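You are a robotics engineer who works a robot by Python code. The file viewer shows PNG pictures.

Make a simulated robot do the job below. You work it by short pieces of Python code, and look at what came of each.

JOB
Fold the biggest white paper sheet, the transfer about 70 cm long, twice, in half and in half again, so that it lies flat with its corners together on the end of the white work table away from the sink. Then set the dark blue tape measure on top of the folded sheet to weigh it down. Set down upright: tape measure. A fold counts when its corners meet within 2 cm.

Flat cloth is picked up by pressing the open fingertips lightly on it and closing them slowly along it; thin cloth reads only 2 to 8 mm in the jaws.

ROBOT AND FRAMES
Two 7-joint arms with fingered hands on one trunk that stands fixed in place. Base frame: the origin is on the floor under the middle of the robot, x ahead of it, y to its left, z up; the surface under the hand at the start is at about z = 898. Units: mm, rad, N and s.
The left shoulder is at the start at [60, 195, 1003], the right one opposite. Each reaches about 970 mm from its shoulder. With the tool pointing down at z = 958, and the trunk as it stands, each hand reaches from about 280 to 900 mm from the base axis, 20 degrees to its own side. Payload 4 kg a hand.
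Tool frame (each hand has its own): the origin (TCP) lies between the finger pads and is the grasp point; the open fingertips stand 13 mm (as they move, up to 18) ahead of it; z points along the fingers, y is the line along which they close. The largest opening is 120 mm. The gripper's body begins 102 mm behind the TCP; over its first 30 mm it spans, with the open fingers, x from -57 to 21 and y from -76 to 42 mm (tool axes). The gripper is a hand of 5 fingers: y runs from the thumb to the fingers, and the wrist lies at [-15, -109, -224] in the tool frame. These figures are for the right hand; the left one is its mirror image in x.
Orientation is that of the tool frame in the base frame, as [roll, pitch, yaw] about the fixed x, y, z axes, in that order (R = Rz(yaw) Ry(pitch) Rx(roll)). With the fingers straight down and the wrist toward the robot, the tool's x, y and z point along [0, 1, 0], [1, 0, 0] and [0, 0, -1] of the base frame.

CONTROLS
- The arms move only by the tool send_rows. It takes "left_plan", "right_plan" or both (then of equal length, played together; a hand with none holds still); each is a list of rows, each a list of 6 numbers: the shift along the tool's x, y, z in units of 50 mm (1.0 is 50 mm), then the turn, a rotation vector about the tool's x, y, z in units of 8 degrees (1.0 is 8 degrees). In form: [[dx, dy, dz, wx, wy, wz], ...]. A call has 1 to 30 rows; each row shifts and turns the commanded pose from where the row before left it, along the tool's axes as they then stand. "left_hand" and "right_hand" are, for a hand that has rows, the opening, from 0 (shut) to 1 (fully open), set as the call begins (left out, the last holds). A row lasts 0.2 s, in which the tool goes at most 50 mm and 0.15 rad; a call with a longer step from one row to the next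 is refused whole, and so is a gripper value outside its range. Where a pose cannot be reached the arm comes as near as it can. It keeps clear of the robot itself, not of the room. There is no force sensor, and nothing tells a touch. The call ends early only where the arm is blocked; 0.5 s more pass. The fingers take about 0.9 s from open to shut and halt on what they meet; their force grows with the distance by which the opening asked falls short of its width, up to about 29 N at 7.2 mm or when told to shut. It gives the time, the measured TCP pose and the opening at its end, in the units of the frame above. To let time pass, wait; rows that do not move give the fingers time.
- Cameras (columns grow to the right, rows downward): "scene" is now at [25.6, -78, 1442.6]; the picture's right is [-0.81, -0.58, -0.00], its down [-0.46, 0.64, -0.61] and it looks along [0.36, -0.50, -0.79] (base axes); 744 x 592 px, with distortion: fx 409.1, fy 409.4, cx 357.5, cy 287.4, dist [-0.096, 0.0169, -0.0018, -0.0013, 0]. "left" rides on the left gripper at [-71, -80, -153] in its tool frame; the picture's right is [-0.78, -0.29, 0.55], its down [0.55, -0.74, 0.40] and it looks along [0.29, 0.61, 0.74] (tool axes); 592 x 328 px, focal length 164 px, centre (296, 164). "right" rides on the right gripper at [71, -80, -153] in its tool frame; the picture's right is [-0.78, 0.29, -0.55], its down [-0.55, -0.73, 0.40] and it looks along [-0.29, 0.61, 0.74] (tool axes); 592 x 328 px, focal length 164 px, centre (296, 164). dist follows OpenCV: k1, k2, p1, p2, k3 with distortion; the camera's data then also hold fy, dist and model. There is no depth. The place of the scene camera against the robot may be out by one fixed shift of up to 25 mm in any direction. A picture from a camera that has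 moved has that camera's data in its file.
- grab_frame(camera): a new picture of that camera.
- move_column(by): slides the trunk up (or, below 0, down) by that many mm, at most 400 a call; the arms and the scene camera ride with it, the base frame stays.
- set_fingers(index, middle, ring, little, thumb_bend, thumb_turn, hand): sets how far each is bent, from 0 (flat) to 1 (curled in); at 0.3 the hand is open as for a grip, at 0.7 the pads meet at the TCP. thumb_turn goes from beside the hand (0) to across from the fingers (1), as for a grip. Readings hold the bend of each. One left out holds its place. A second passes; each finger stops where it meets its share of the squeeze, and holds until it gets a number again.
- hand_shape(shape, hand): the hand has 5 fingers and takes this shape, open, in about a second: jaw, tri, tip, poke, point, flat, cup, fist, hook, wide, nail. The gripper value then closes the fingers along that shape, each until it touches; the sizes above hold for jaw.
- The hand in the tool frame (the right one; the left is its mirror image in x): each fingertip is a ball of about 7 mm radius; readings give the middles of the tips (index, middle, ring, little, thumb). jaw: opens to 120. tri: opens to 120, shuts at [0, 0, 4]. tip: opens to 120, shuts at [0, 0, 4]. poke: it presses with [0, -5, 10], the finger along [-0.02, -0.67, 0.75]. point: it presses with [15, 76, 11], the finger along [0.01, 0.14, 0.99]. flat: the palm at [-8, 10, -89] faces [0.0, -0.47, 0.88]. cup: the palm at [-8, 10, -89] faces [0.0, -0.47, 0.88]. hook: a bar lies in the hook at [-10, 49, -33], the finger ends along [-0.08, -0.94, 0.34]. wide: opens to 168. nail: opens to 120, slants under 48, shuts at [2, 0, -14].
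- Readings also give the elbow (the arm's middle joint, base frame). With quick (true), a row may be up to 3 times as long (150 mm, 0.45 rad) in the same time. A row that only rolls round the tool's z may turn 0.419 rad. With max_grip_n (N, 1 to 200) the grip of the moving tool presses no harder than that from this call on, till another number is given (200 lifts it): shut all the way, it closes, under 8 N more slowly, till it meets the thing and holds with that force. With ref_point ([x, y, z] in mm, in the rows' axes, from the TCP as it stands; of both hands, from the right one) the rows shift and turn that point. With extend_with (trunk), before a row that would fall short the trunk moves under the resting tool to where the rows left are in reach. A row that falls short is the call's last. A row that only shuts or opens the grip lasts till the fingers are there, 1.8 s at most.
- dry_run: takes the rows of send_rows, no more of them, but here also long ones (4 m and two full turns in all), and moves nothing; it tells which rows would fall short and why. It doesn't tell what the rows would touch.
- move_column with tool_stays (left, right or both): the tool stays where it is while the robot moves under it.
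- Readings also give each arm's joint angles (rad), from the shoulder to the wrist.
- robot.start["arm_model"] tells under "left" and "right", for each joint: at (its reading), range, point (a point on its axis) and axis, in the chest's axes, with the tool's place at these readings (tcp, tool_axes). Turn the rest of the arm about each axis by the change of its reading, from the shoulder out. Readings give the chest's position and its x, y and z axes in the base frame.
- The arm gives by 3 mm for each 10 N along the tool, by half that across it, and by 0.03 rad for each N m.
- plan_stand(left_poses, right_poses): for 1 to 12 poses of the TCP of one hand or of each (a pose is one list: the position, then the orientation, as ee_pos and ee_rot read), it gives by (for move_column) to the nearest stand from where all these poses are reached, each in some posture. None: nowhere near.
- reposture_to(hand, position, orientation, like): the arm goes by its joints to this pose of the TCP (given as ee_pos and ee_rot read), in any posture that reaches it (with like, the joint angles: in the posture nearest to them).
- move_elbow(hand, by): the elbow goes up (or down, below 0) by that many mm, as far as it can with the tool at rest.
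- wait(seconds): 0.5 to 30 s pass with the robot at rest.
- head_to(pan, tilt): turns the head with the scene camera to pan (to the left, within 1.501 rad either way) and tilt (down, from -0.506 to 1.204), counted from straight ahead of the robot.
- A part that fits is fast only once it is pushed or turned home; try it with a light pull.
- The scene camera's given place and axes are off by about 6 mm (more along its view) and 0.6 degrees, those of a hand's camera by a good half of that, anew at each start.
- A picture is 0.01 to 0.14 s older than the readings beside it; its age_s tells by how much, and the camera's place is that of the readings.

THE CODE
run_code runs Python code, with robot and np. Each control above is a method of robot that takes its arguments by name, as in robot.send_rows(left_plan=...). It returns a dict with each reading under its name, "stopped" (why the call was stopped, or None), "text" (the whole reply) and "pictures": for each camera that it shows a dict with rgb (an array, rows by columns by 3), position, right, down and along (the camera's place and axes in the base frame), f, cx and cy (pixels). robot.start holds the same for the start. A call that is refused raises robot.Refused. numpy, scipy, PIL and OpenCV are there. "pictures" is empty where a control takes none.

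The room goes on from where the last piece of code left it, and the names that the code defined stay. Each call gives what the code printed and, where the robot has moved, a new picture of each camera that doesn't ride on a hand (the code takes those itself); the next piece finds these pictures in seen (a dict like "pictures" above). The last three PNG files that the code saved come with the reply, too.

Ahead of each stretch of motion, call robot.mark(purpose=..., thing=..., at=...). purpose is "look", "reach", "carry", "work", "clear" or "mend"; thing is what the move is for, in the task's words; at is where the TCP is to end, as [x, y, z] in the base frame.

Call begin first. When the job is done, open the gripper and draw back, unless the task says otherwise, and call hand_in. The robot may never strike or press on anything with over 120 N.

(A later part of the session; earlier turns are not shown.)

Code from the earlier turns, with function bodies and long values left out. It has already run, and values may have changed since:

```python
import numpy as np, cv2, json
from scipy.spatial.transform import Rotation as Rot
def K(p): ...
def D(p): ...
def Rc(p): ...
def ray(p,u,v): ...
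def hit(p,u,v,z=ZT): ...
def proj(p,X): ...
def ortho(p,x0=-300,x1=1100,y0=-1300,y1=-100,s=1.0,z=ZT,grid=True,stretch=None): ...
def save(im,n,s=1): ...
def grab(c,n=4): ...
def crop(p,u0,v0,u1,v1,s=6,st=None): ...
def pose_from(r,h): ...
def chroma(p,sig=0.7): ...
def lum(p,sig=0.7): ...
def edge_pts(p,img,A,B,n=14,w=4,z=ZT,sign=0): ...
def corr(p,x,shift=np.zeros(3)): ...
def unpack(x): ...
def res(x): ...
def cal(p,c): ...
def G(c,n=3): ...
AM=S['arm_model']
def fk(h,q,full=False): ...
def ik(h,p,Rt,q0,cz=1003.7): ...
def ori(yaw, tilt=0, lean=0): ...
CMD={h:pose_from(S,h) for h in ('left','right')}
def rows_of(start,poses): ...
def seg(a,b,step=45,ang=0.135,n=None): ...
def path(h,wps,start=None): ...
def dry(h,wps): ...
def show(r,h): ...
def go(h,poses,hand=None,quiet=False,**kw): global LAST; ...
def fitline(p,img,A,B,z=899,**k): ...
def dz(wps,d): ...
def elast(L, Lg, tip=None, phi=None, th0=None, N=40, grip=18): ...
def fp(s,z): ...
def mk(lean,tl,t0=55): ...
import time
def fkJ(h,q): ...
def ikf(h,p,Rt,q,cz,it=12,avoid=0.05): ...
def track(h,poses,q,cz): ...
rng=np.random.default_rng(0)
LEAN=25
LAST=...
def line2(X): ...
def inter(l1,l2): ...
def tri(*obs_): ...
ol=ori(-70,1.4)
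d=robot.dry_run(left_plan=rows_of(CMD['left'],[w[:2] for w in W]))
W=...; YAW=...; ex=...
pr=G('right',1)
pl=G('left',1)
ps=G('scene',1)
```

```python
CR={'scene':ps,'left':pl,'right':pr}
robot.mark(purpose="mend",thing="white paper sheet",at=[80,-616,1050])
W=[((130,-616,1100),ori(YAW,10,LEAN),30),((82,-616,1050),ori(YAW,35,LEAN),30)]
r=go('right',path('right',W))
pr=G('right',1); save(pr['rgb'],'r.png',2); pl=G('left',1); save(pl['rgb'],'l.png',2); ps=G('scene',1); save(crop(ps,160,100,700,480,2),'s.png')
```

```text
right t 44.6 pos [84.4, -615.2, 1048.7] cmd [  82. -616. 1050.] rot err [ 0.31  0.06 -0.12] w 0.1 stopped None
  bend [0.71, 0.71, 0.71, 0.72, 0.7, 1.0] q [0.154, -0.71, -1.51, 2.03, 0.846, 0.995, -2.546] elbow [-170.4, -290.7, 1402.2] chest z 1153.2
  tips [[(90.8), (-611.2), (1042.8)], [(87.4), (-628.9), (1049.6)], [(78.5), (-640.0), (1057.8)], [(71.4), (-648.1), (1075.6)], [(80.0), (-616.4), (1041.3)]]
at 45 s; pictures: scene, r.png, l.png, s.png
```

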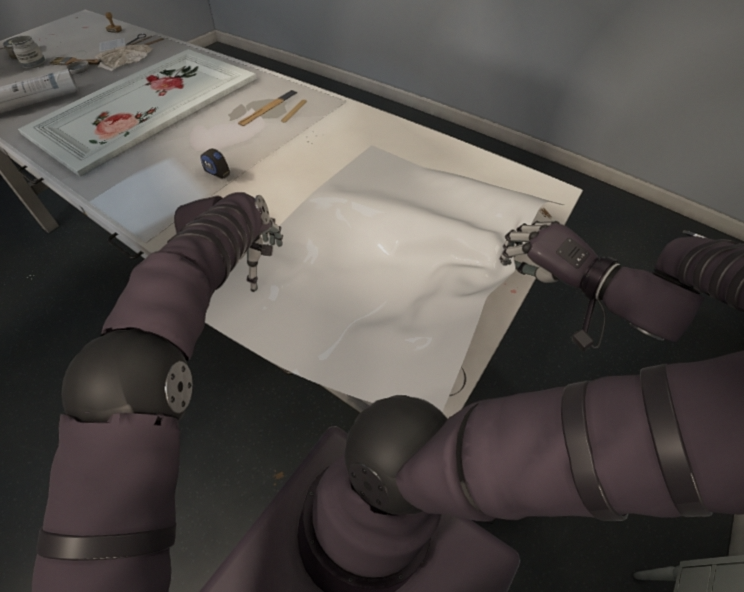

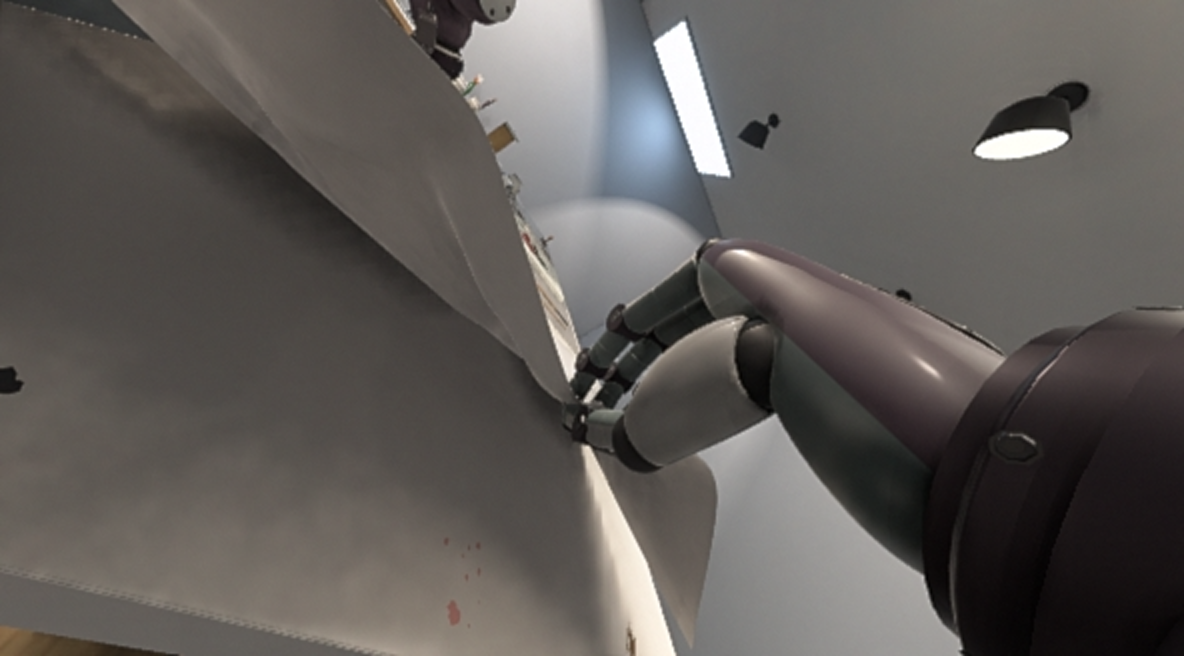

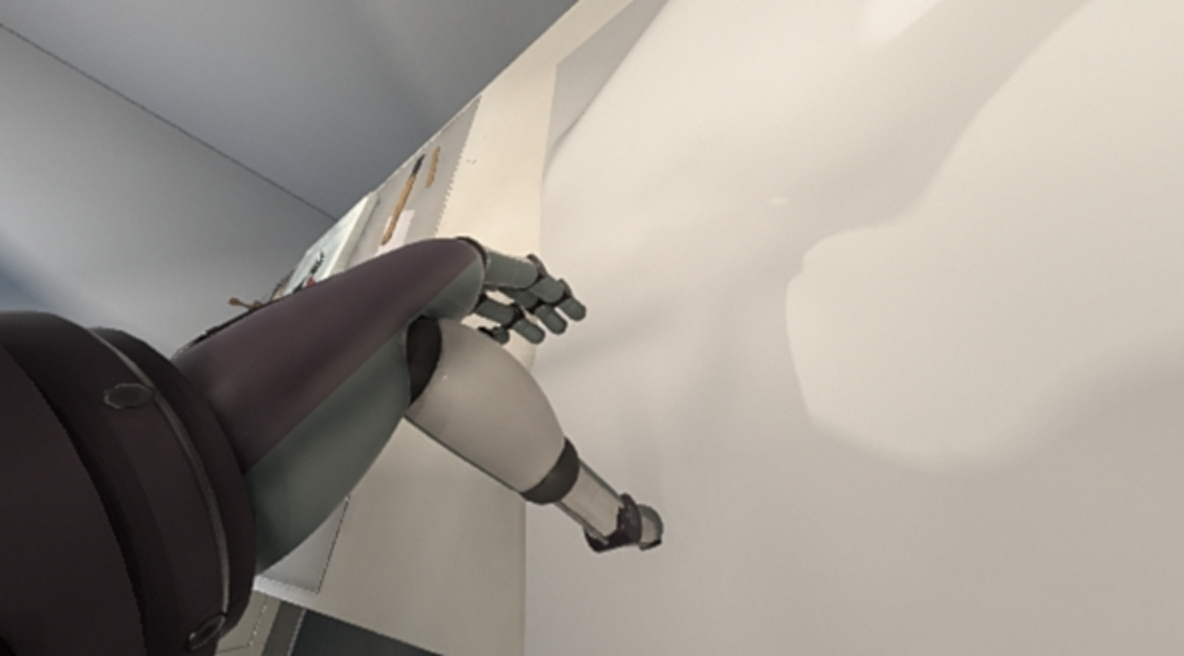

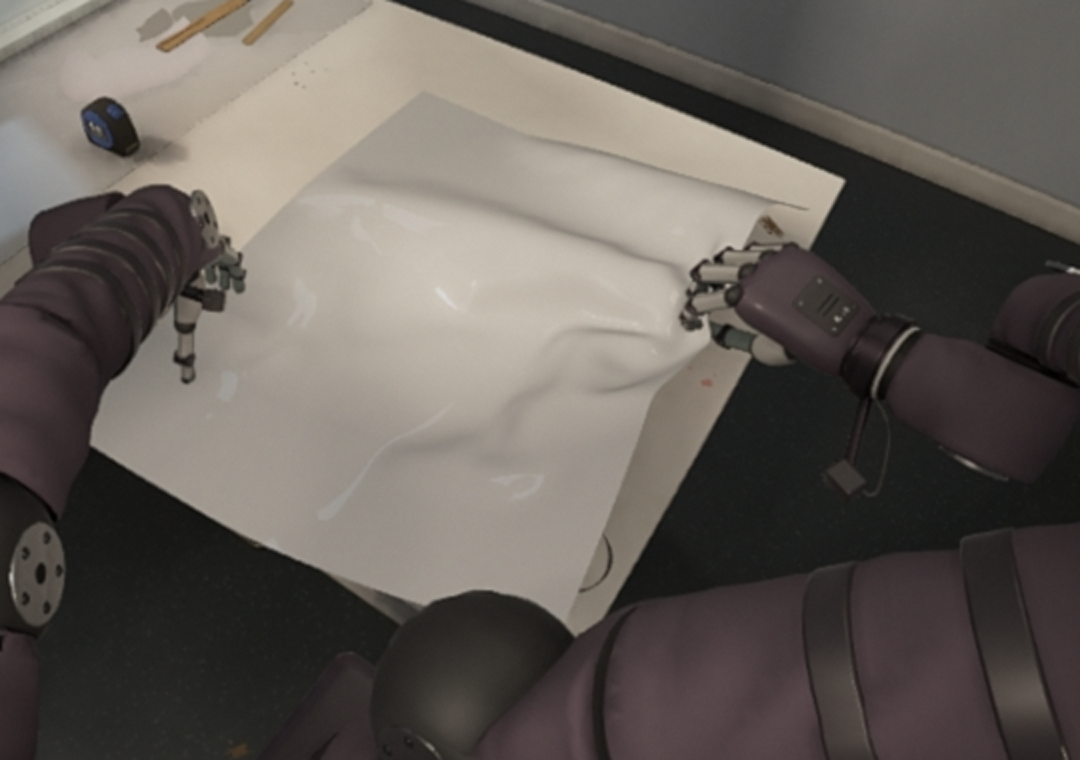

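```python
import shutil,os,scipy.sparse as sp
print(shutil.which('gcc'),shutil.which('cc'),os.cpu_count())
class Sheet:
    def __init__(s,A,ang,Lg=62,nx=14,ny=17,W=563,H=701,diag=0,mu=0.5,dt=4e-4):
        s.nx,s.ny,s.mu,s.dt=nx,ny,mu,dt; a=np.radians(ang); e1=np.array([np.cos(a),np.sin(a),0]); e2=np.array([np.sin(a),-np.cos(a),0])
        s.uv=np.array([(W*i/(nx-1),H*j/(ny-1)) for i in range(nx) for j in range(ny)])
        s.x=np.array([A[0],A[1],0])+s.uv[:,:1]*e1+s.uv[:,1:]*e2; s.v=np.zeros_like(s.x); n=len(s.x); T=[]
        for i in range(nx-1):
            for j in range(ny-1):
                a,b,c,d=i*ny+j,(i+1)*ny+j,(i+1)*ny+j+1,i*ny+j+1
                k=diag if diag<2 else (i+j)%2
                T+=[(a,b,c),(a,c,d)] if k==0 else [(a,b,d),(b,c,d)]
        s.T=np.array(T); ed={}
        for t in T:
            for k in range(3): ed.setdefault(tuple(sorted((t[k],t[(k+1)%3]))),[]).append(t[(k+2)%3])
        E=np.array(list(ed)); m=len(E); s.Dm=sp.csr_matrix((np.r_[np.ones(m),-np.ones(m)],(np.r_[np.arange(m),np.arange(m)],np.r_[E[:,0],E[:,1]])),(m,n)); s.DT=s.Dm.T.tocsr()
        s.l0=np.linalg.norm(s.Dm@s.x,axis=1); ar=W*H/len(T); Q=np.zeros((n,n))
        def cot(p,q,r): u=s.uv[q]-s.uv[p]; v=s.uv[r]-s.uv[p]; return u@v/abs(u[0]*v[1]-u[1]*v[0])
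        for (a,b),o_ in ed.items():
            if len(o_)==2:
                c,d=o_; c01,c02,c03,c04=cot(a,b,c),cot(a,b,d),cot(b,a,c),cot(b,a,d)
                k=np.array([c03+c04,c01+c02,-c01-c03,-c02-c04]); idx=[a,b,c,d]; Q[np.ix_(idx,idx)]+=np.outer(k,k)/(2*ar)
        s.Q=sp.csr_matrix(Q*9810*Lg**3/(W*H/n)); s.k=0.42/dt**2; s.pins=[]
    def idx(s,u,v): return int(np.argmin(np.linalg.norm(s.uv-[u,v],axis=1)))
    def run(s,T,pins=(),damp=5.):
        n=int(T/s.dt); dt=s.dt; ids=[p[0] for p in pins]; p0=s.x[ids].copy(); p1=np.array([p[1] for p in pins]).reshape(-1,3); pv=(p1-p0)/T
        x,v=s.x,s.v
        for it in range(n):
            d=s.Dm@(x+0.15*dt*v); l=np.sqrt((d*d).sum(1)); f=-(s.DT@(d*(s.k*(1-s.l0/l))[:,None]))-s.Q@(x+0.0015*v)
            f[:,2]-=9810; v+=dt*f; v*=1-damp*dt
            c=(x[:,2]+dt*v[:,2]<0)&(x[:,2]>-1.5)&(x[:,0]>27)&(x[:,1]<-304)
            jn=np.where(c,-v[:,2]-np.maximum(x[:,2],-0.01)/dt,0).clip(0); v[:,2]+=jn
            vt=np.sqrt(v[:,0]**2+v[:,1]**2)+1e-9; v[:,:2]*=np.maximum(0,1-s.mu*jn/vt)[:,None]
            if ids: v[ids]=pv
            x+=dt*v
    def corners(s): return s.x[[0,(s.nx-1)*s.ny,s.nx*s.ny-1,s.ny-1]].round()
    def draw(s,p=None,sc=0.8):
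        p=p or ps; X=s.x+[0,0,899]; uv=(proj(p,X)-[160,90])*sc; im=np.full((int(380*sc),int(480*sc),3),60,np.uint8)
        cv2.fillPoly(im,[np.int32((proj(p,[(27,-304,898),(800,-304,898),(800,-1132,898),(27,-1132,898)])-[160,90])*sc)],(130,110,80))
        cen=X[s.T].mean(1); nn=np.cross(X[s.T[:,1]]-X[s.T[:,0]],X[s.T[:,2]]-X[s.T[:,0]]); nn/=np.linalg.norm(nn,axis=1)[:,None]
        face=((p['position']-cen)*nn).sum(1)<0
        for k in np.argsort(cen[:,2]+2.*(nn[:,2]>0)):
            b=0.45+0.55*abs(nn[k]@[0.35,0.25,0.9]); col=np.array((255,255,255) if face[k] else (150,200,255))*b
            cv2.fillConvexPoly(im,np.int32(uv[s.T[k]]*16),col.tolist(),cv2.LINE_8,4)
        return im
def sheetgrid(rows_):
    w=max(len(r_) for r_ in rows_); return np.vstack([np.hstack(r_+[r_[0]*0]*(w-len(r_))) for r_ in rows_])
t0=time.time(); rows_=[]
for Lg,diag in ((50,0),(62,1),(75,2)):
    s=Sheet((-14,-269),1.35,Lg,diag=diag); s.run(0.3); i0=s.idx(0,350); i1=s.idx(43,350); ims=[]
    def pin(xz,tilt):
        t=np.radians(90-tilt); d=np.array([-np.cos(t),0,np.sin(t)]); c=np.array([xz[0],-617,xz[1]]); return [(i0,c+18*d),(i1,c-25.3*d)]
    for xz,tl_ in [((13,22),55),((21,45),52),((44,95),37),((84,150),22)]: s.run(0.4,pin(xz,tl_))
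    s.run(0.4,pin((84,150),22)); ims.append(s.draw()); print(Lg,s.corners().tolist())
    hold=[(i,s.x[i].copy()) for i in (s.idx(520,240),s.idx(480,130))]
    for xz,tl_ in [((126,185),6),((186,205),-12),((260,215),-25),((350,180),-40),((450,110),-55),((540,35),-58)]:
        s.run(0.5,pin(xz,tl_)+hold)
        if xz[0]>130: ims.append(s.draw())
    rows_.append(ims[:3]+ims[-2:])
save(sheetgrid(rows_),'sim.png'); print(time.time()-t0)
```

```text
None None 2
50 [[-19.0, -330.0, 21.0], [530.0, -313.0, -81.0], [561.0, -956.0, 0.0], [24.0, -903.0, -23.0]]
62 [[12.0, -337.0, -16.0], [546.0, -262.0, -29.0], [559.0, -958.0, 0.0], [39.0, -965.0, 133.0]]
75 [[23.0, -271.0, 133.0], [544.0, -263.0, -34.0], [560.0, -957.0, 0.0], [41.0, -965.0, 135.0]]
6.894717693328857
at 45 s; pictures: sim.png
```

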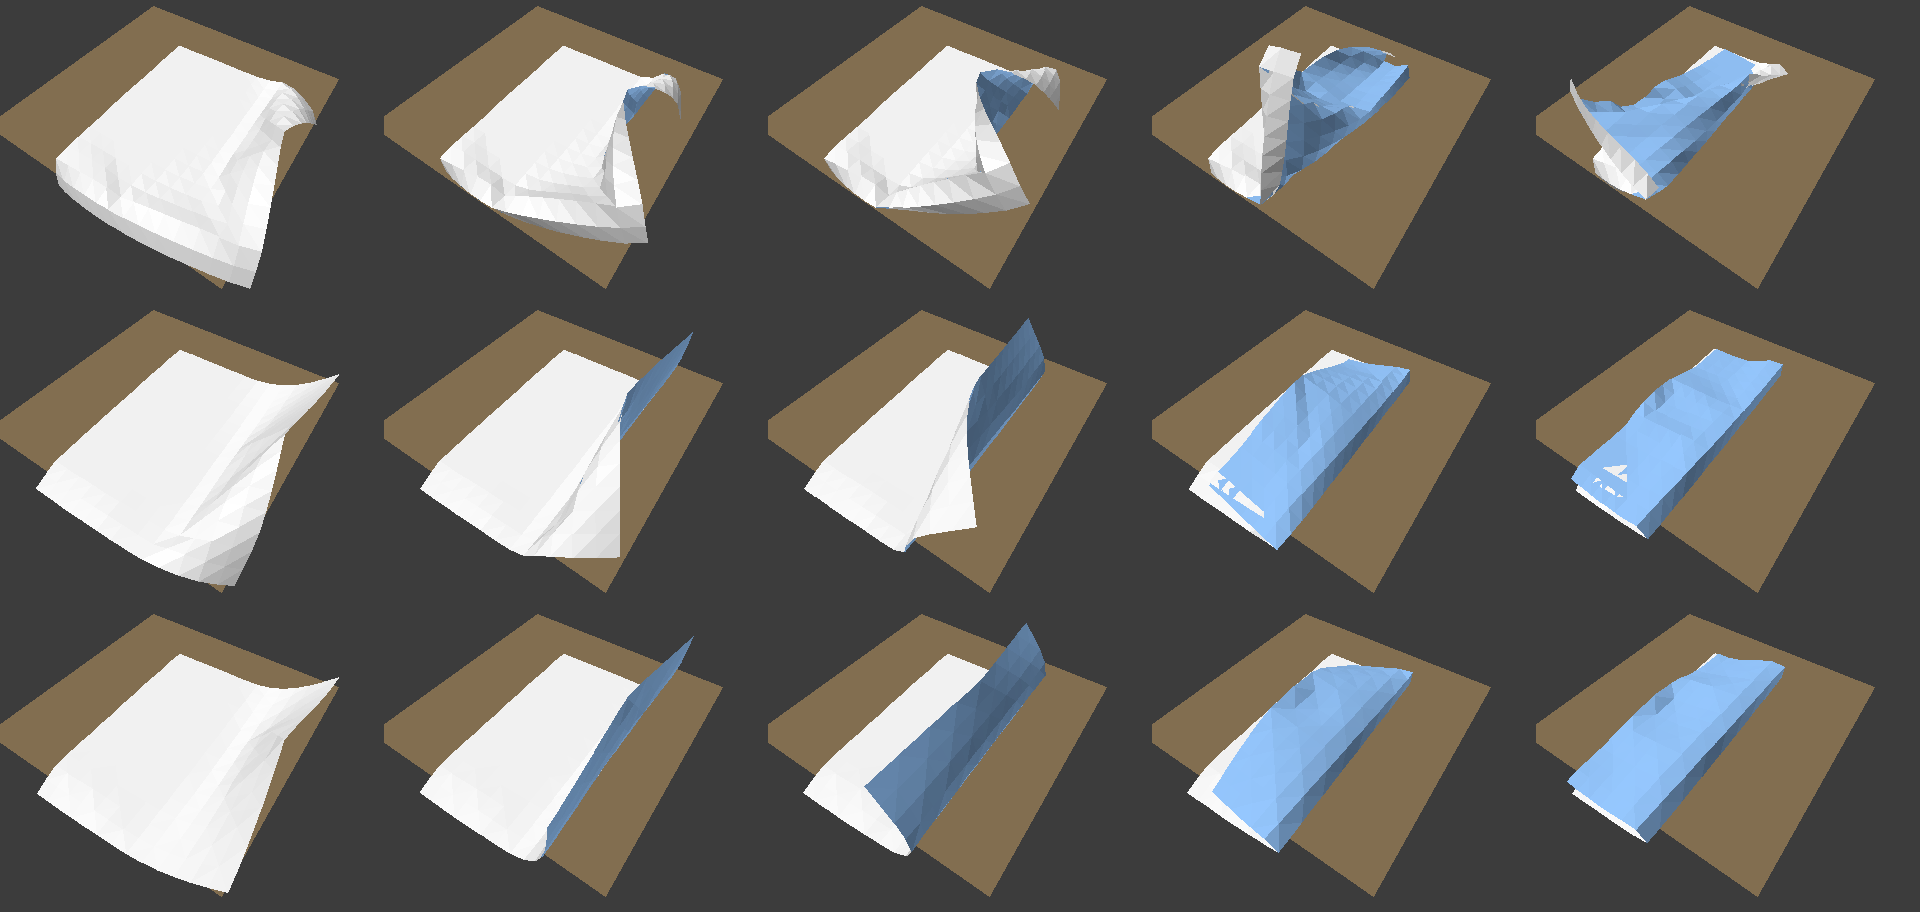

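```python
def pinV(s,j,xz,tilt,V=(0,0),y=None,yaw=0):
    t=np.radians(90-tilt); Rz=Rot.from_euler('z',yaw,degrees=True).as_matrix()
    d=Rz@np.array([-np.cos(t),0,np.sin(t)]); n=Rz@np.array([np.sin(t),0,np.cos(t)]); e=Rz@np.array([0,1.,0]); c=np.array([xz[0],y,xz[1]])
    hx=s.uv[s.ny,0]; hy=s.uv[1,1]; out=[(j,c+18*d),(s.ny+j,c-(hx-18)*d)]
    if V[0] is not None:
        a=np.radians(V[0]); out.append((j-1,c+18*d+hy*(np.cos(a)*e-np.sin(a)*n)))
    if V[1] is not None:
        a=np.radians(V[1]); out.append((j+1,c+18*d+hy*(-np.cos(a)*e-np.sin(a)*n)))
    return out
t0=time.time(); rows_=[]
for Lg,diag,mu,V in ((62,0,0.3,(15,30)),(75,1,0.3,(15,30)),(75,1,0.3,(None,None)),(62,0,0.3,(None,None))):
    s=Sheet((-14,-269),1.35,Lg,diag=diag,mu=mu); s.run(0.3); ims=[]; pin=lambda xz,t:pinV(s,8,xz,t,V,-619)
    for xz,tl_ in [((12,6),55),((13,22),55),((21,45),52),((44,95),37),((84,150),22)]: s.run(0.4,pin(xz,tl_))
    s.run(0.4,pin((84,150),22)); ims.append(s.draw()); print(Lg,s.corners().tolist())
    hold=[(i,s.x[i].copy()) for i in (s.idx(520,240),s.idx(480,130))]
    for xz,tl_ in [((126,185),6),((186,205),-12),((260,215),-25),((350,180),-40),((450,110),-55),((540,35),-58)]:
        s.run(0.5,pin(xz,tl_)+hold)
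        if xz[0]>130: ims.append(s.draw())
    rows_.append(ims[:3]+ims[-2:])
save(sheetgrid(rows_),'sim.png'); print(time.time()-t0)
```

```text
62 [[14.0, -304.0, 33.0], [565.0, -324.0, -59.0], [534.0, -999.0, 0.0], [-20.0, -899.0, 1.0]]
75 [[19.0, -378.0, -44.0], [569.0, -298.0, -55.0], [539.0, -979.0, 0.0], [0.0, -953.0, 99.0]]
75 [[6.0, -369.0, -48.0], [547.0, -268.0, -33.0], [558.0, -963.0, 0.0], [46.0, -969.0, 142.0]]
62 [[-22.0, -362.0, -22.0], [529.0, -301.0, -78.0], [565.0, -953.0, 0.0], [23.0, -906.0, -15.0]]
18.55660343170166
at 45 s; pictures: sim.png
```

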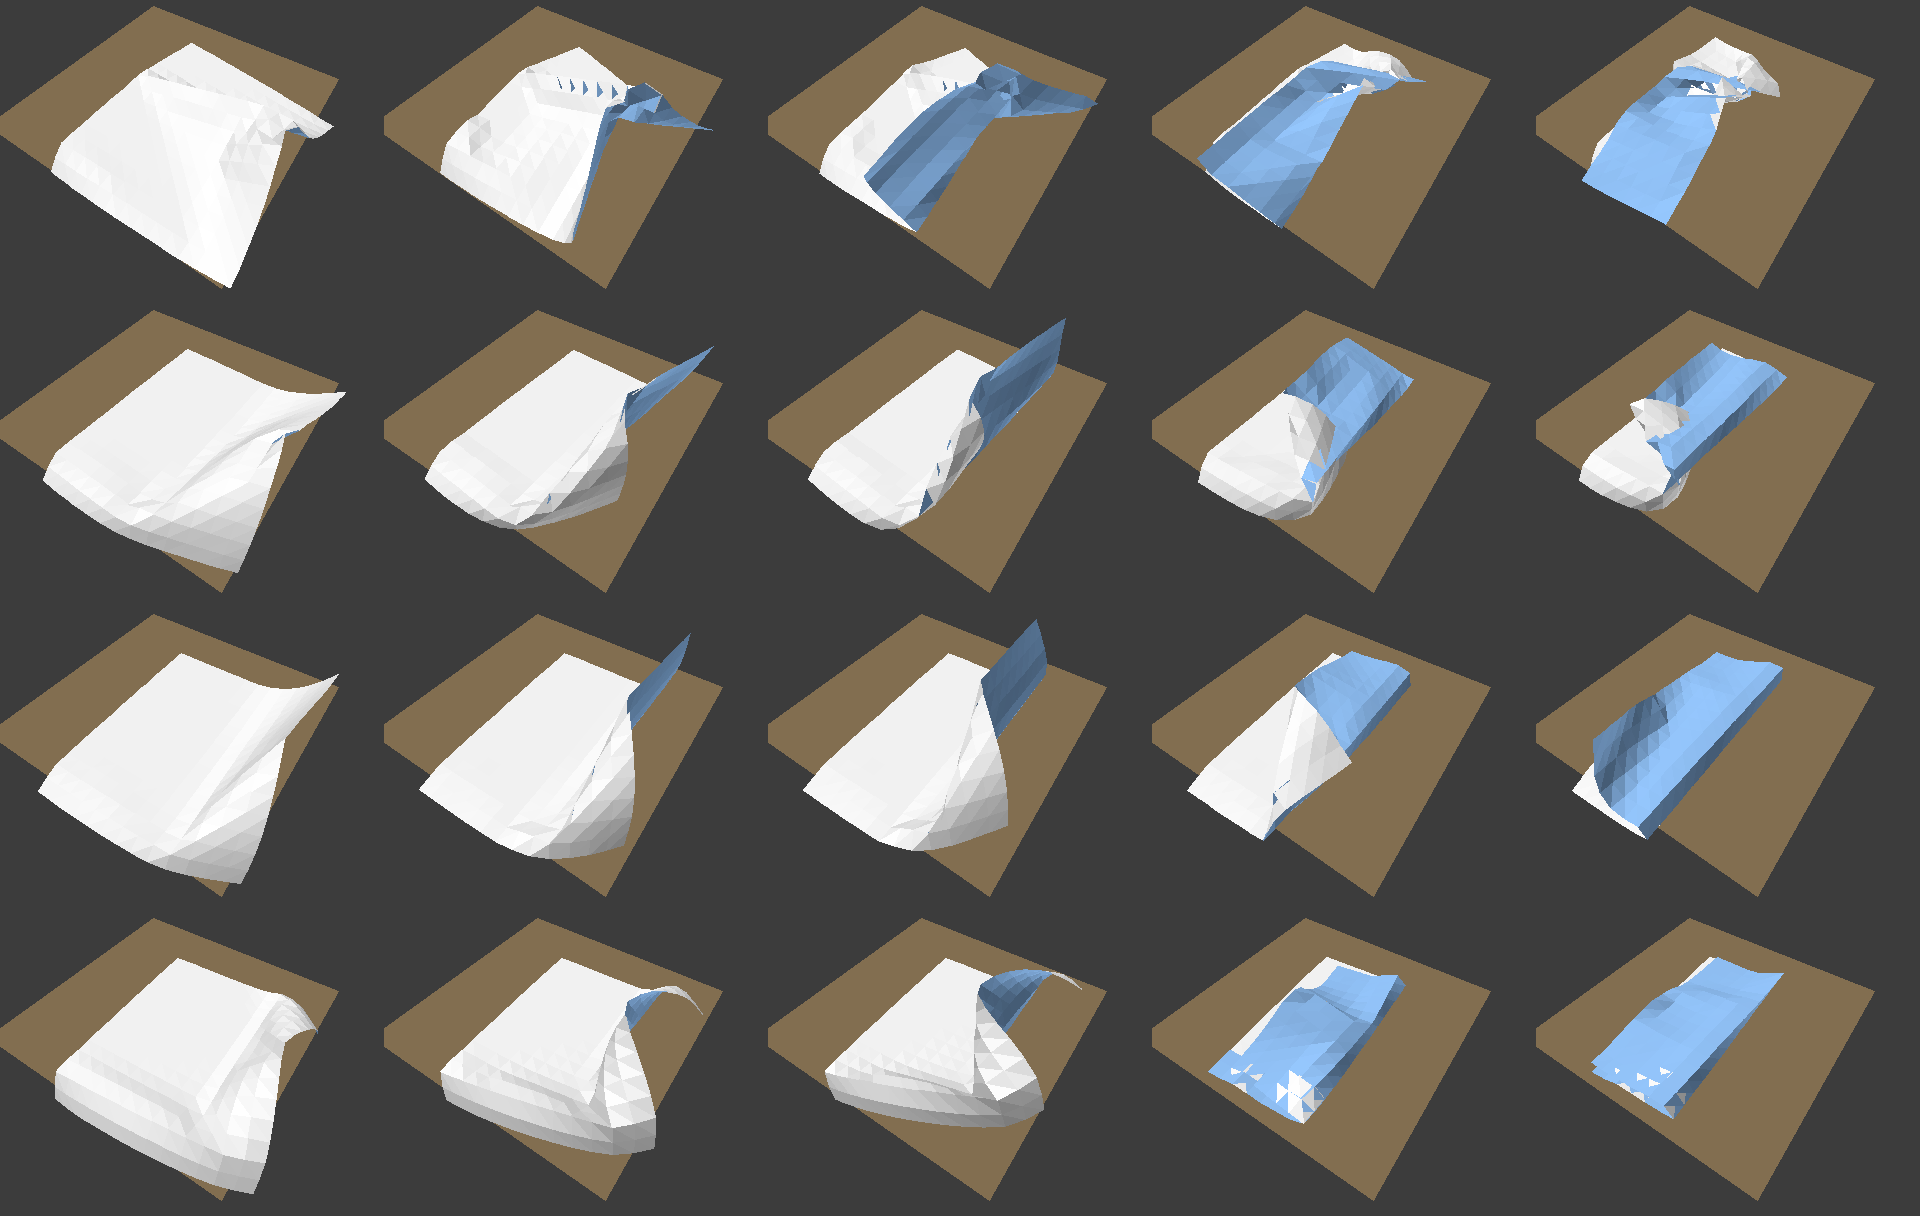

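```python
def run2(s,T,pins=(),damp=5.):
    n=int(T/s.dt); dt=s.dt; ids=[p[0] for p in pins]; p0=s.x[ids].copy(); p1=np.array([p[1] for p in pins]).reshape(-1,3); pv=(p1-p0)/T
    x,v=s.x,s.v
    for it in range(n):
        d=s.Dm@(x+0.15*dt*v); l=np.sqrt((d*d).sum(1)); f=-(s.DT@(d*(s.k*(1-s.l0/l))[:,None]))-s.Q@(x+0.0015*v)
        f[:,2]-=9810; v+=dt*f; v*=1-damp*dt
        jn=(-v[:,2]-np.maximum(x[:,2],-0.01)/dt).clip(0); v[:,2]+=jn
        vt=np.sqrt(v[:,0]**2+v[:,1]**2)+1e-9; v[:,:2]*=np.maximum(0,1-s.mu*jn/vt)[:,None]
        if ids: v[ids]=pv
        x+=dt*v
Sheet.run=run2
ARC=[((12,6),60),((21,45),52),((44,95),37),((84,150),22),((134,190),6),((194,215),-9),((264,225),-23),((334,210),-37),((394,175),-48),((444,135),-55),((484,95),-58),((514,60),-58),((535,30),-58)]
def trial(Lg,diag,mu,js,hold=False,show_=(3,5,7,9,12),single=False):
    s=Sheet((-7,-305),0,Lg,diag=diag,mu=mu); ims=[]
    H=[(i,s.x[i].copy()) for i in (s.idx(520,180),s.idx(480,80))] if hold else []
    for k,(xz,t) in enumerate(ARC):
        pins=[]
        for j in js:
            pn=pinV(s,j,xz,t,(None,None),-305-s.uv[j,1]); pins+=pn[:1] if single else pn
        s.run(0.35,pins+H)
        if k in show_: ims.append(s.draw(sc=0.65))
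    s.run(0.8); ims.append(s.draw(sc=0.65)); print(Lg,diag,mu,js,s.corners().tolist()); return ims
t0=time.time()
rows_=[trial(62,0,0.3,[0],True),trial(62,1,0.3,[0],True),trial(62,0,0.3,[14],True),trial(62,1,0.3,[14],True),trial(62,0,0.3,[1,12]),trial(62,1,0.3,[1,12])]
save(sheetgrid(rows_),'sim.png'); print(time.time()-t0)
```

```text
62 0 0.3 [0] [[599.0, -305.0, 0.0], [556.0, -305.0, 0.0], [550.0, -1005.0, 0.0], [593.0, -1006.0, 0.0]]
62 1 0.3 [0] [[600.0, -305.0, 0.0], [557.0, -305.0, 0.0], [553.0, -1006.0, 0.0], [597.0, -1006.0, 0.0]]
62 0 0.3 [14] [[551.0, -305.0, 0.0], [554.0, -304.0, 0.0], [566.0, -1005.0, 0.0], [561.0, -1006.0, 0.0]]
62 1 0.3 [14] [[560.0, -311.0, -0.0], [554.0, -304.0, 0.0], [565.0, -1005.0, 0.0], [553.0, -1012.0, 0.0]]
62 0 0.3 [1, 12] [[559.0, -305.0, 0.0], [602.0, -305.0, 0.0], [602.0, -1006.0, 0.0], [559.0, -1006.0, -0.0]]
62 1 0.3 [1, 12] [[559.0, -305.0, 0.0], [602.0, -305.0, 0.0], [602.0, -1006.0, 0.0], [559.0, -1006.0, 0.0]]
22.444642543792725
at 45 s; pictures: sim.png
```

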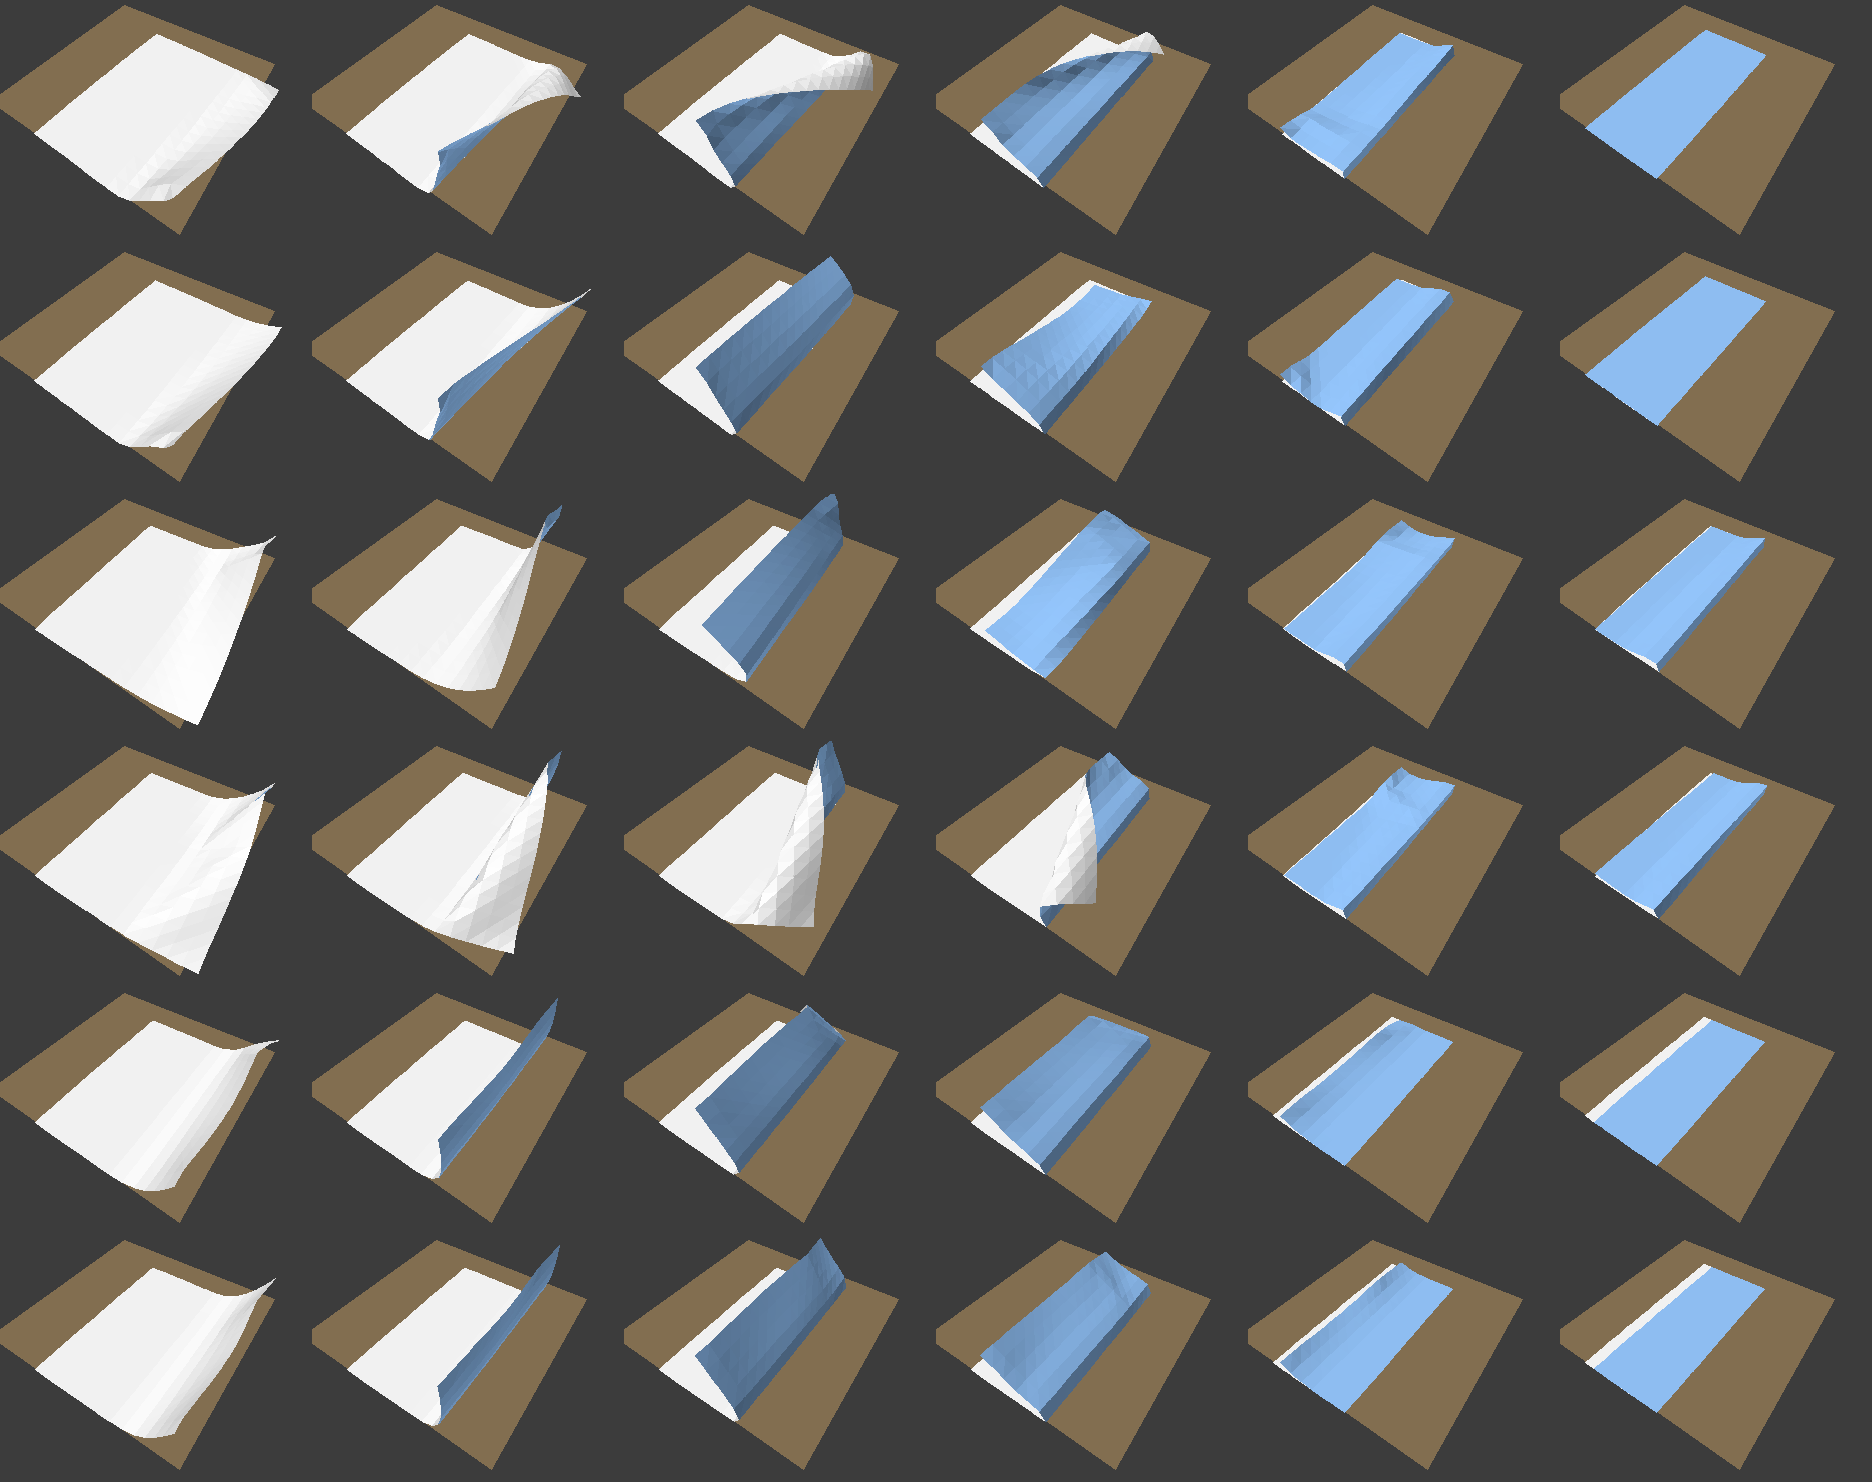

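```python
def oriL(phi,beta=0,yaw=0,top=True):
    f=np.radians(phi); b=np.radians(beta); e1=np.array([np.cos(f),0,-np.sin(f)]); n=np.array([np.sin(f),0,np.cos(f)]); e2=np.array([0,-1.,0])
    y=-n if top else n; z=np.cos(b)*e2+np.sin(b)*e1
    return Rot.from_euler('z',yaw,degrees=True).as_matrix()@np.c_[np.cross(y,z),y,z]
LP=[((235,-284,899),0),((237,-284,930),20),((238,-284,1000),50),((240,-284,1130),80),((285,-284,1110),105),((335,-284,1040),125),((395,-284,985),145),((450,-284,945),160),((465,-284,925),165)]
rgL=np.array(AM['left']['range'])
for beta in (-20,0,20):
    W=[(p_,oriL(f,beta)) for p_,f in LP]; poses=path('left',W[1:],start=(np.array(W[0][0],float),W[0][1])); sols=[]
    for k in range(50):
        q,e,pts=ikf('left',*W[0],rng.uniform(rgL[:,0],rgL[:,1]),1152.7,30,0.02)
        if e<1 and all(np.abs(q-s_).max()>0.5 for s_ in sols):
            sols.append(q); tr=track('left',poses,q,1152.7)
            print(beta,q.round(2),pts[3].round(),len(tr),'/',len(poses),'end',tr[-1][0].round(2),tr[-1][2][3].round())
    pre=[((500,-420,960),CMD['left'][1]),((330,-260,980),oriL(0,beta)@Rot.from_euler('x',30,degrees=True).as_matrix()),((240,-230,899),oriL(0,beta))]
    d=robot.dry_run(left_plan=rows_of(CMD['left'],pre+W)); print(d['text'].split('\n')[0])
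```

```text
-20 [-1.45  1.31 -0.54  2.37 -0.89 -1.31 -2.96] [ 121. -108. 1327.] 24 / 24 end [-0.14  1.63  0.22  1.69 -1.37 -1.76 -0.61] [ 405.  121. 1118.]
-20 [ 0.26  1.49  0.64  2.32 -2.65  0.31 -2.39] [ 408.  258. 1127.] 24 / 24 end [ 0.22  1.77  0.52  1.69 -1.72 -1.38 -0.62] [ 395.  213. 1038.]
-20 [-0.93  1.12 -0.25  2.03  1.81  0.82  0.3 ] [ 267.   -8. 1356.] 24 / 24 end [-0.1   1.68  0.2   1.29  1.78  1.7   2.9 ] [ 404.  130. 1097.]
-20 [ 0.1   1.38  0.52  2.16  2.77  0.1  -1.42] [ 412.  224. 1181.] 14 / 24 end [ 0.62  2.06  1.09  2.03  2.83 -0.62 -0.26] [325. 274. 932.]
-20 [-1.43  1.34 -0.74  2.05  2.04  1.29  0.52] [ 133. -109. 1320.] 24 / 24 end [-0.14  1.67  0.14  1.29  1.84  1.75  2.91] [ 402.  118. 1104.]
-20 [-0.42  1.13  0.24  2.03  1.61  0.39  0.19] [ 361.  100. 1313.] 24 / 24 end [-0.    1.71  0.32  1.28  1.65  1.61  2.88] [ 404.  153. 1079.]
-20 [ 1.61 -1.42  2.32  2.06  2.1   1.39  0.59] [ 103. -125. 1300.] 13 / 24 end [ 2.05 -1.09  2.57  1.92  1.88  2.01  1.92] [ 228.  -23. 1376.]
-20 [-0.78  1.06  0.04  2.38 -0.9  -0.71  2.89] [ 291.   27. 1362.] 2 / 24 end [-0.33  1.09  0.35  2.35 -1.21 -0.43  3.  ] [ 366.  129. 1318.]
-20 [ 0.51  1.79  0.85  2.37 -2.25  0.68 -2.96] [ 369.  291. 1010.] 3 / 24 end [ 0.36  1.55  0.87  2.34 -1.67  0.31 -3.  ] [ 400.  281. 1104.]
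left hand would fall short: row 6, 7, 8, 9, 10 (row 6: the arm would meet the robot's body; short by 66.0 mm and 0.489 rad; another posture of the arm reaches the last pose; with extend_with the robot looks for a place from which the rows are in reach)
0 [-1.5   1.24 -0.29  2.46 -0.35 -1.16 -2.98] [  95.  -99. 1347.] 24 / 24 end [-0.26  1.6   0.04  1.51 -1.47 -1.8  -0.22] [ 399.   94. 1140.]
0 [-1.12  1.11  0.    2.45 -0.29 -0.96  2.92] [ 205.  -44. 1370.] 21 / 24 end [0.19 1.58 0.73 1.47 0.93 1.2  3.  ] [ 410.  225. 1109.]
0 [-0.69  1.12 -0.02  2.27  2.46  0.76 -0.26] [ 318.   37. 1337.] 22 / 24 end [-0.07  1.52  0.34  1.31  1.35  1.53  3.  ] [ 412.  154. 1148.]
0 [ 1.37 -1.44  2.3   2.27  2.47  1.31  0.77] [  16. -127. 1293.] 17 / 24 end [ 2.16 -1.19  2.56  1.77  1.91  2.01  2.55] [ 265.  -23. 1342.]
0 [ 0.31  1.7   0.99  2.27  0.68 -0.76  0.73] [ 399.  243. 1064.] 18 / 24 end [ 0.65  2.06  1.11  1.83  2.86 -0.75  0.26] [322. 280. 930.]
0 [-0.09  1.34  0.4   2.33  2.84  0.64 -1.16] [ 408.  169. 1211.] 18 / 24 end [ 0.65  2.06  1.1   1.83  2.86 -0.75  0.25] [322. 279. 930.]
0 [-1.76  1.43 -0.83  2.27  2.47  1.3   0.76] [  22. -126. 1297.] 22 / 24 end [-0.39  1.48 -0.11  1.31  1.78  1.86  3.  ] [ 389.   69. 1191.]
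0 [ 0.01  1.42  0.85  2.31  0.46 -0.65  1.31] [ 412.  183. 1188.] 22 / 24 end [0.01 1.55 0.44 1.32 1.25 1.46 3.  ] [ 413.  173. 1133.]
left hand would fall short: row 4, 5, 6, 7, 8, 9, 10, 11, 12 (row 4: the arm would meet the robot's body; short by 54.0 mm and 0.0 rad; another posture of the arm reaches the last pose; with extend_with the robot looks for a place from which the rows are in reach)
20 [ 1.3  -1.3   2.47  2.38  2.84  1.01  0.75] [  -9. -103. 1332.] 19 / 24 end [ 2.25 -1.29  2.55  1.48  1.81  2.01  3.  ] [ 295.  -23. 1304.]
20 [-0.67  1.24  0.57  2.36  0.38 -1.07  2.27] [ 316.    8. 1311.] 17 / 24 end [-0.22  1.01  0.46  1.69  1.02  1.19  3.  ] [ 365.  168. 1331.]
20 [ 0.05  1.73  0.98  2.36  0.38 -1.23  1.36] [ 405.  156. 1084.] 20 / 24 end [ 0.48  2.06  1.23  1.5   2.82 -1.06  0.7 ] [347. 238. 949.]
20 [-1.27  1.15  0.14  2.38  0.3  -1.01  2.91] [ 155.  -71. 1367.] 16 / 24 end [-0.19  0.93  0.57  1.77  0.96  1.07  3.  ] [ 352.  186. 1353.]
20 [-2.21  1.54 -0.47  2.42  0.1  -1.06 -2.22] [-138.  -88. 1233.] 24 / 24 end [-0.33  1.67 -0.09  1.19 -1.59 -1.9   0.17] [ 389.   66. 1122.]
left hand would fall short: row 3, 4, 5, 6, 7, 8, 10, 11, 12 (row 3: the arm would meet the robot's body; short by 124.0 mm and 0.524 rad; another posture of the arm reaches the last pose; with extend_with the robot looks for a place from which the rows are in reach)
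at 52 s; pictures: scene
```

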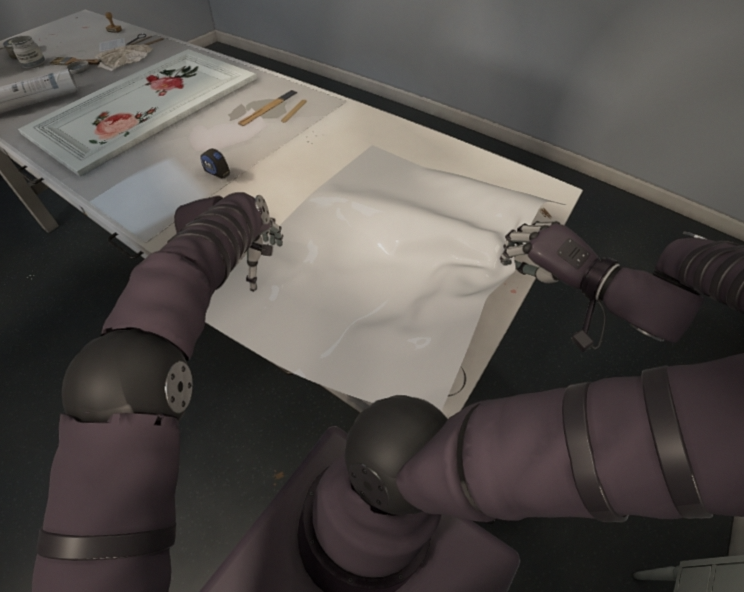

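```python
def LPf(x0,dx=0):
    return [((x0,-284,899),0),((x0+2,-284,930),20),((x0+5+dx*.3,-284,1000),45),((x0+10+dx,-284,1110),75),((x0+55+dx,-284,1100),100),((x0+105+dx,-284,1040),120),((x0+165+dx,-284,985),140),((x0+220+dx,-284,945),155),((x0+235+dx,-284,925),160)]
for beta in (-20,-35,-50):
  for x0 in (205,235,265,295):
    W=[(p_,oriL(f,beta)) for p_,f in LPf(x0)]
    pre=[((500,-420,960),CMD['left'][1]),((x0+110,-260,980),oriL(0,beta)@Rot.from_euler('x',30,degrees=True).as_matrix()),((x0+25,-240,899),oriL(0,beta))]
    d=robot.dry_run(left_plan=rows_of(CMD['left'],pre+W)); print(beta,x0,d['text'].split('\n')[0][:150])
```

```text
-20 205 left hand would fall short: row 5, 6, 7, 8, 9, 10, 11 (row 5: the arm would meet the robot's body; short by 22.0 mm and 0.244 rad; another posture of 
-20 235 left hand would fall short: row 6, 7, 8, 9 (row 6: the arm would meet the robot's body; short by 66.0 mm and 0.419 rad; another posture of the arm rea
-20 265 every row is in reach
-20 295 left hand would fall short: row 12 (row 12: joint 7 at its end (1 is at the shoulder); short by 9.0 mm and 0.035 rad; another posture of the arm reach
-35 205 left hand would fall short: row 6, 7, 8, 9, 10, 11, 12 (row 6: the arm would meet the robot's body; short by 70.0 mm and 0.436 rad; another posture of
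-35 235 left hand would fall short: row 6, 7, 8 (row 6: the arm would meet the robot's body; short by 35.0 mm and 0.209 rad; another posture of the arm reache
-35 265 every row is in reach
-35 295 every row is in reach
-50 205 left hand would fall short: row 6, 7, 8, 9, 10, 11, 12 (row 6: the arm would meet the robot's body; short by 60.0 mm and 0.384 rad; another posture of
-50 235 left hand would fall short: row 7, 8 (row 7: the arm would meet the robot's body; short by 111.0 mm and 0.524 rad; another posture of the arm reaches 
-50 265 every row is in reach
-50 295 every row is in reach
at 54 s; pictures: scene
```

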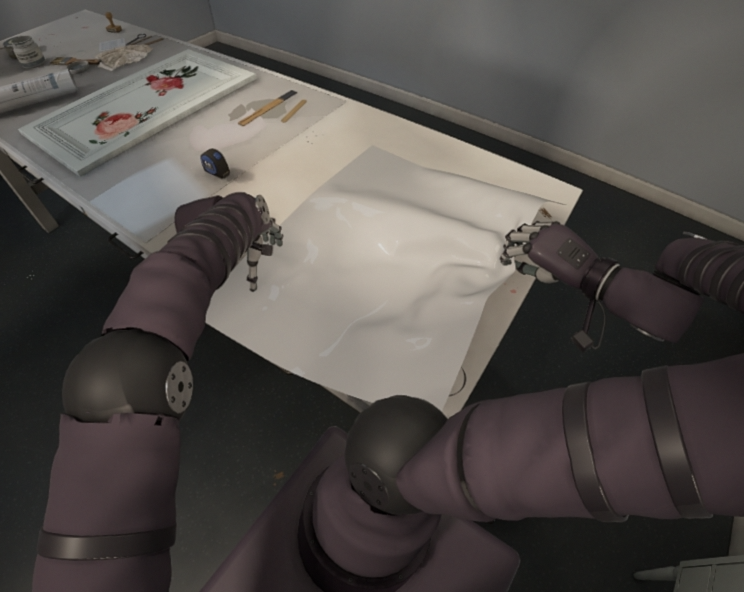

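```python
ps=G('scene',3); pl=G('left',3)
r=robot.send_rows
X=fitline(pl,chroma(pl),(565,-325),(570,-385),n=5,w=8); print(X.round(1))
print('C',hit(ps,372,146,899))
save(np.hstack([ortho(ps,0,700,-1000,-200,1,z=899,stretch=(90,210)),ortho(pl,0,700,-1000,-200,1,z=899,stretch=(120,240))]),'o.png')
```

```text
[[ 570.8 -324.3]
 [ 572.  -339.5]
 [ 574.  -354.7]
 [ 575.9 -370. ]
 [ 578.3 -385.3]]
C [ 590.386  -940.9706  899.    ]
at 57 s; pictures: o.png
```

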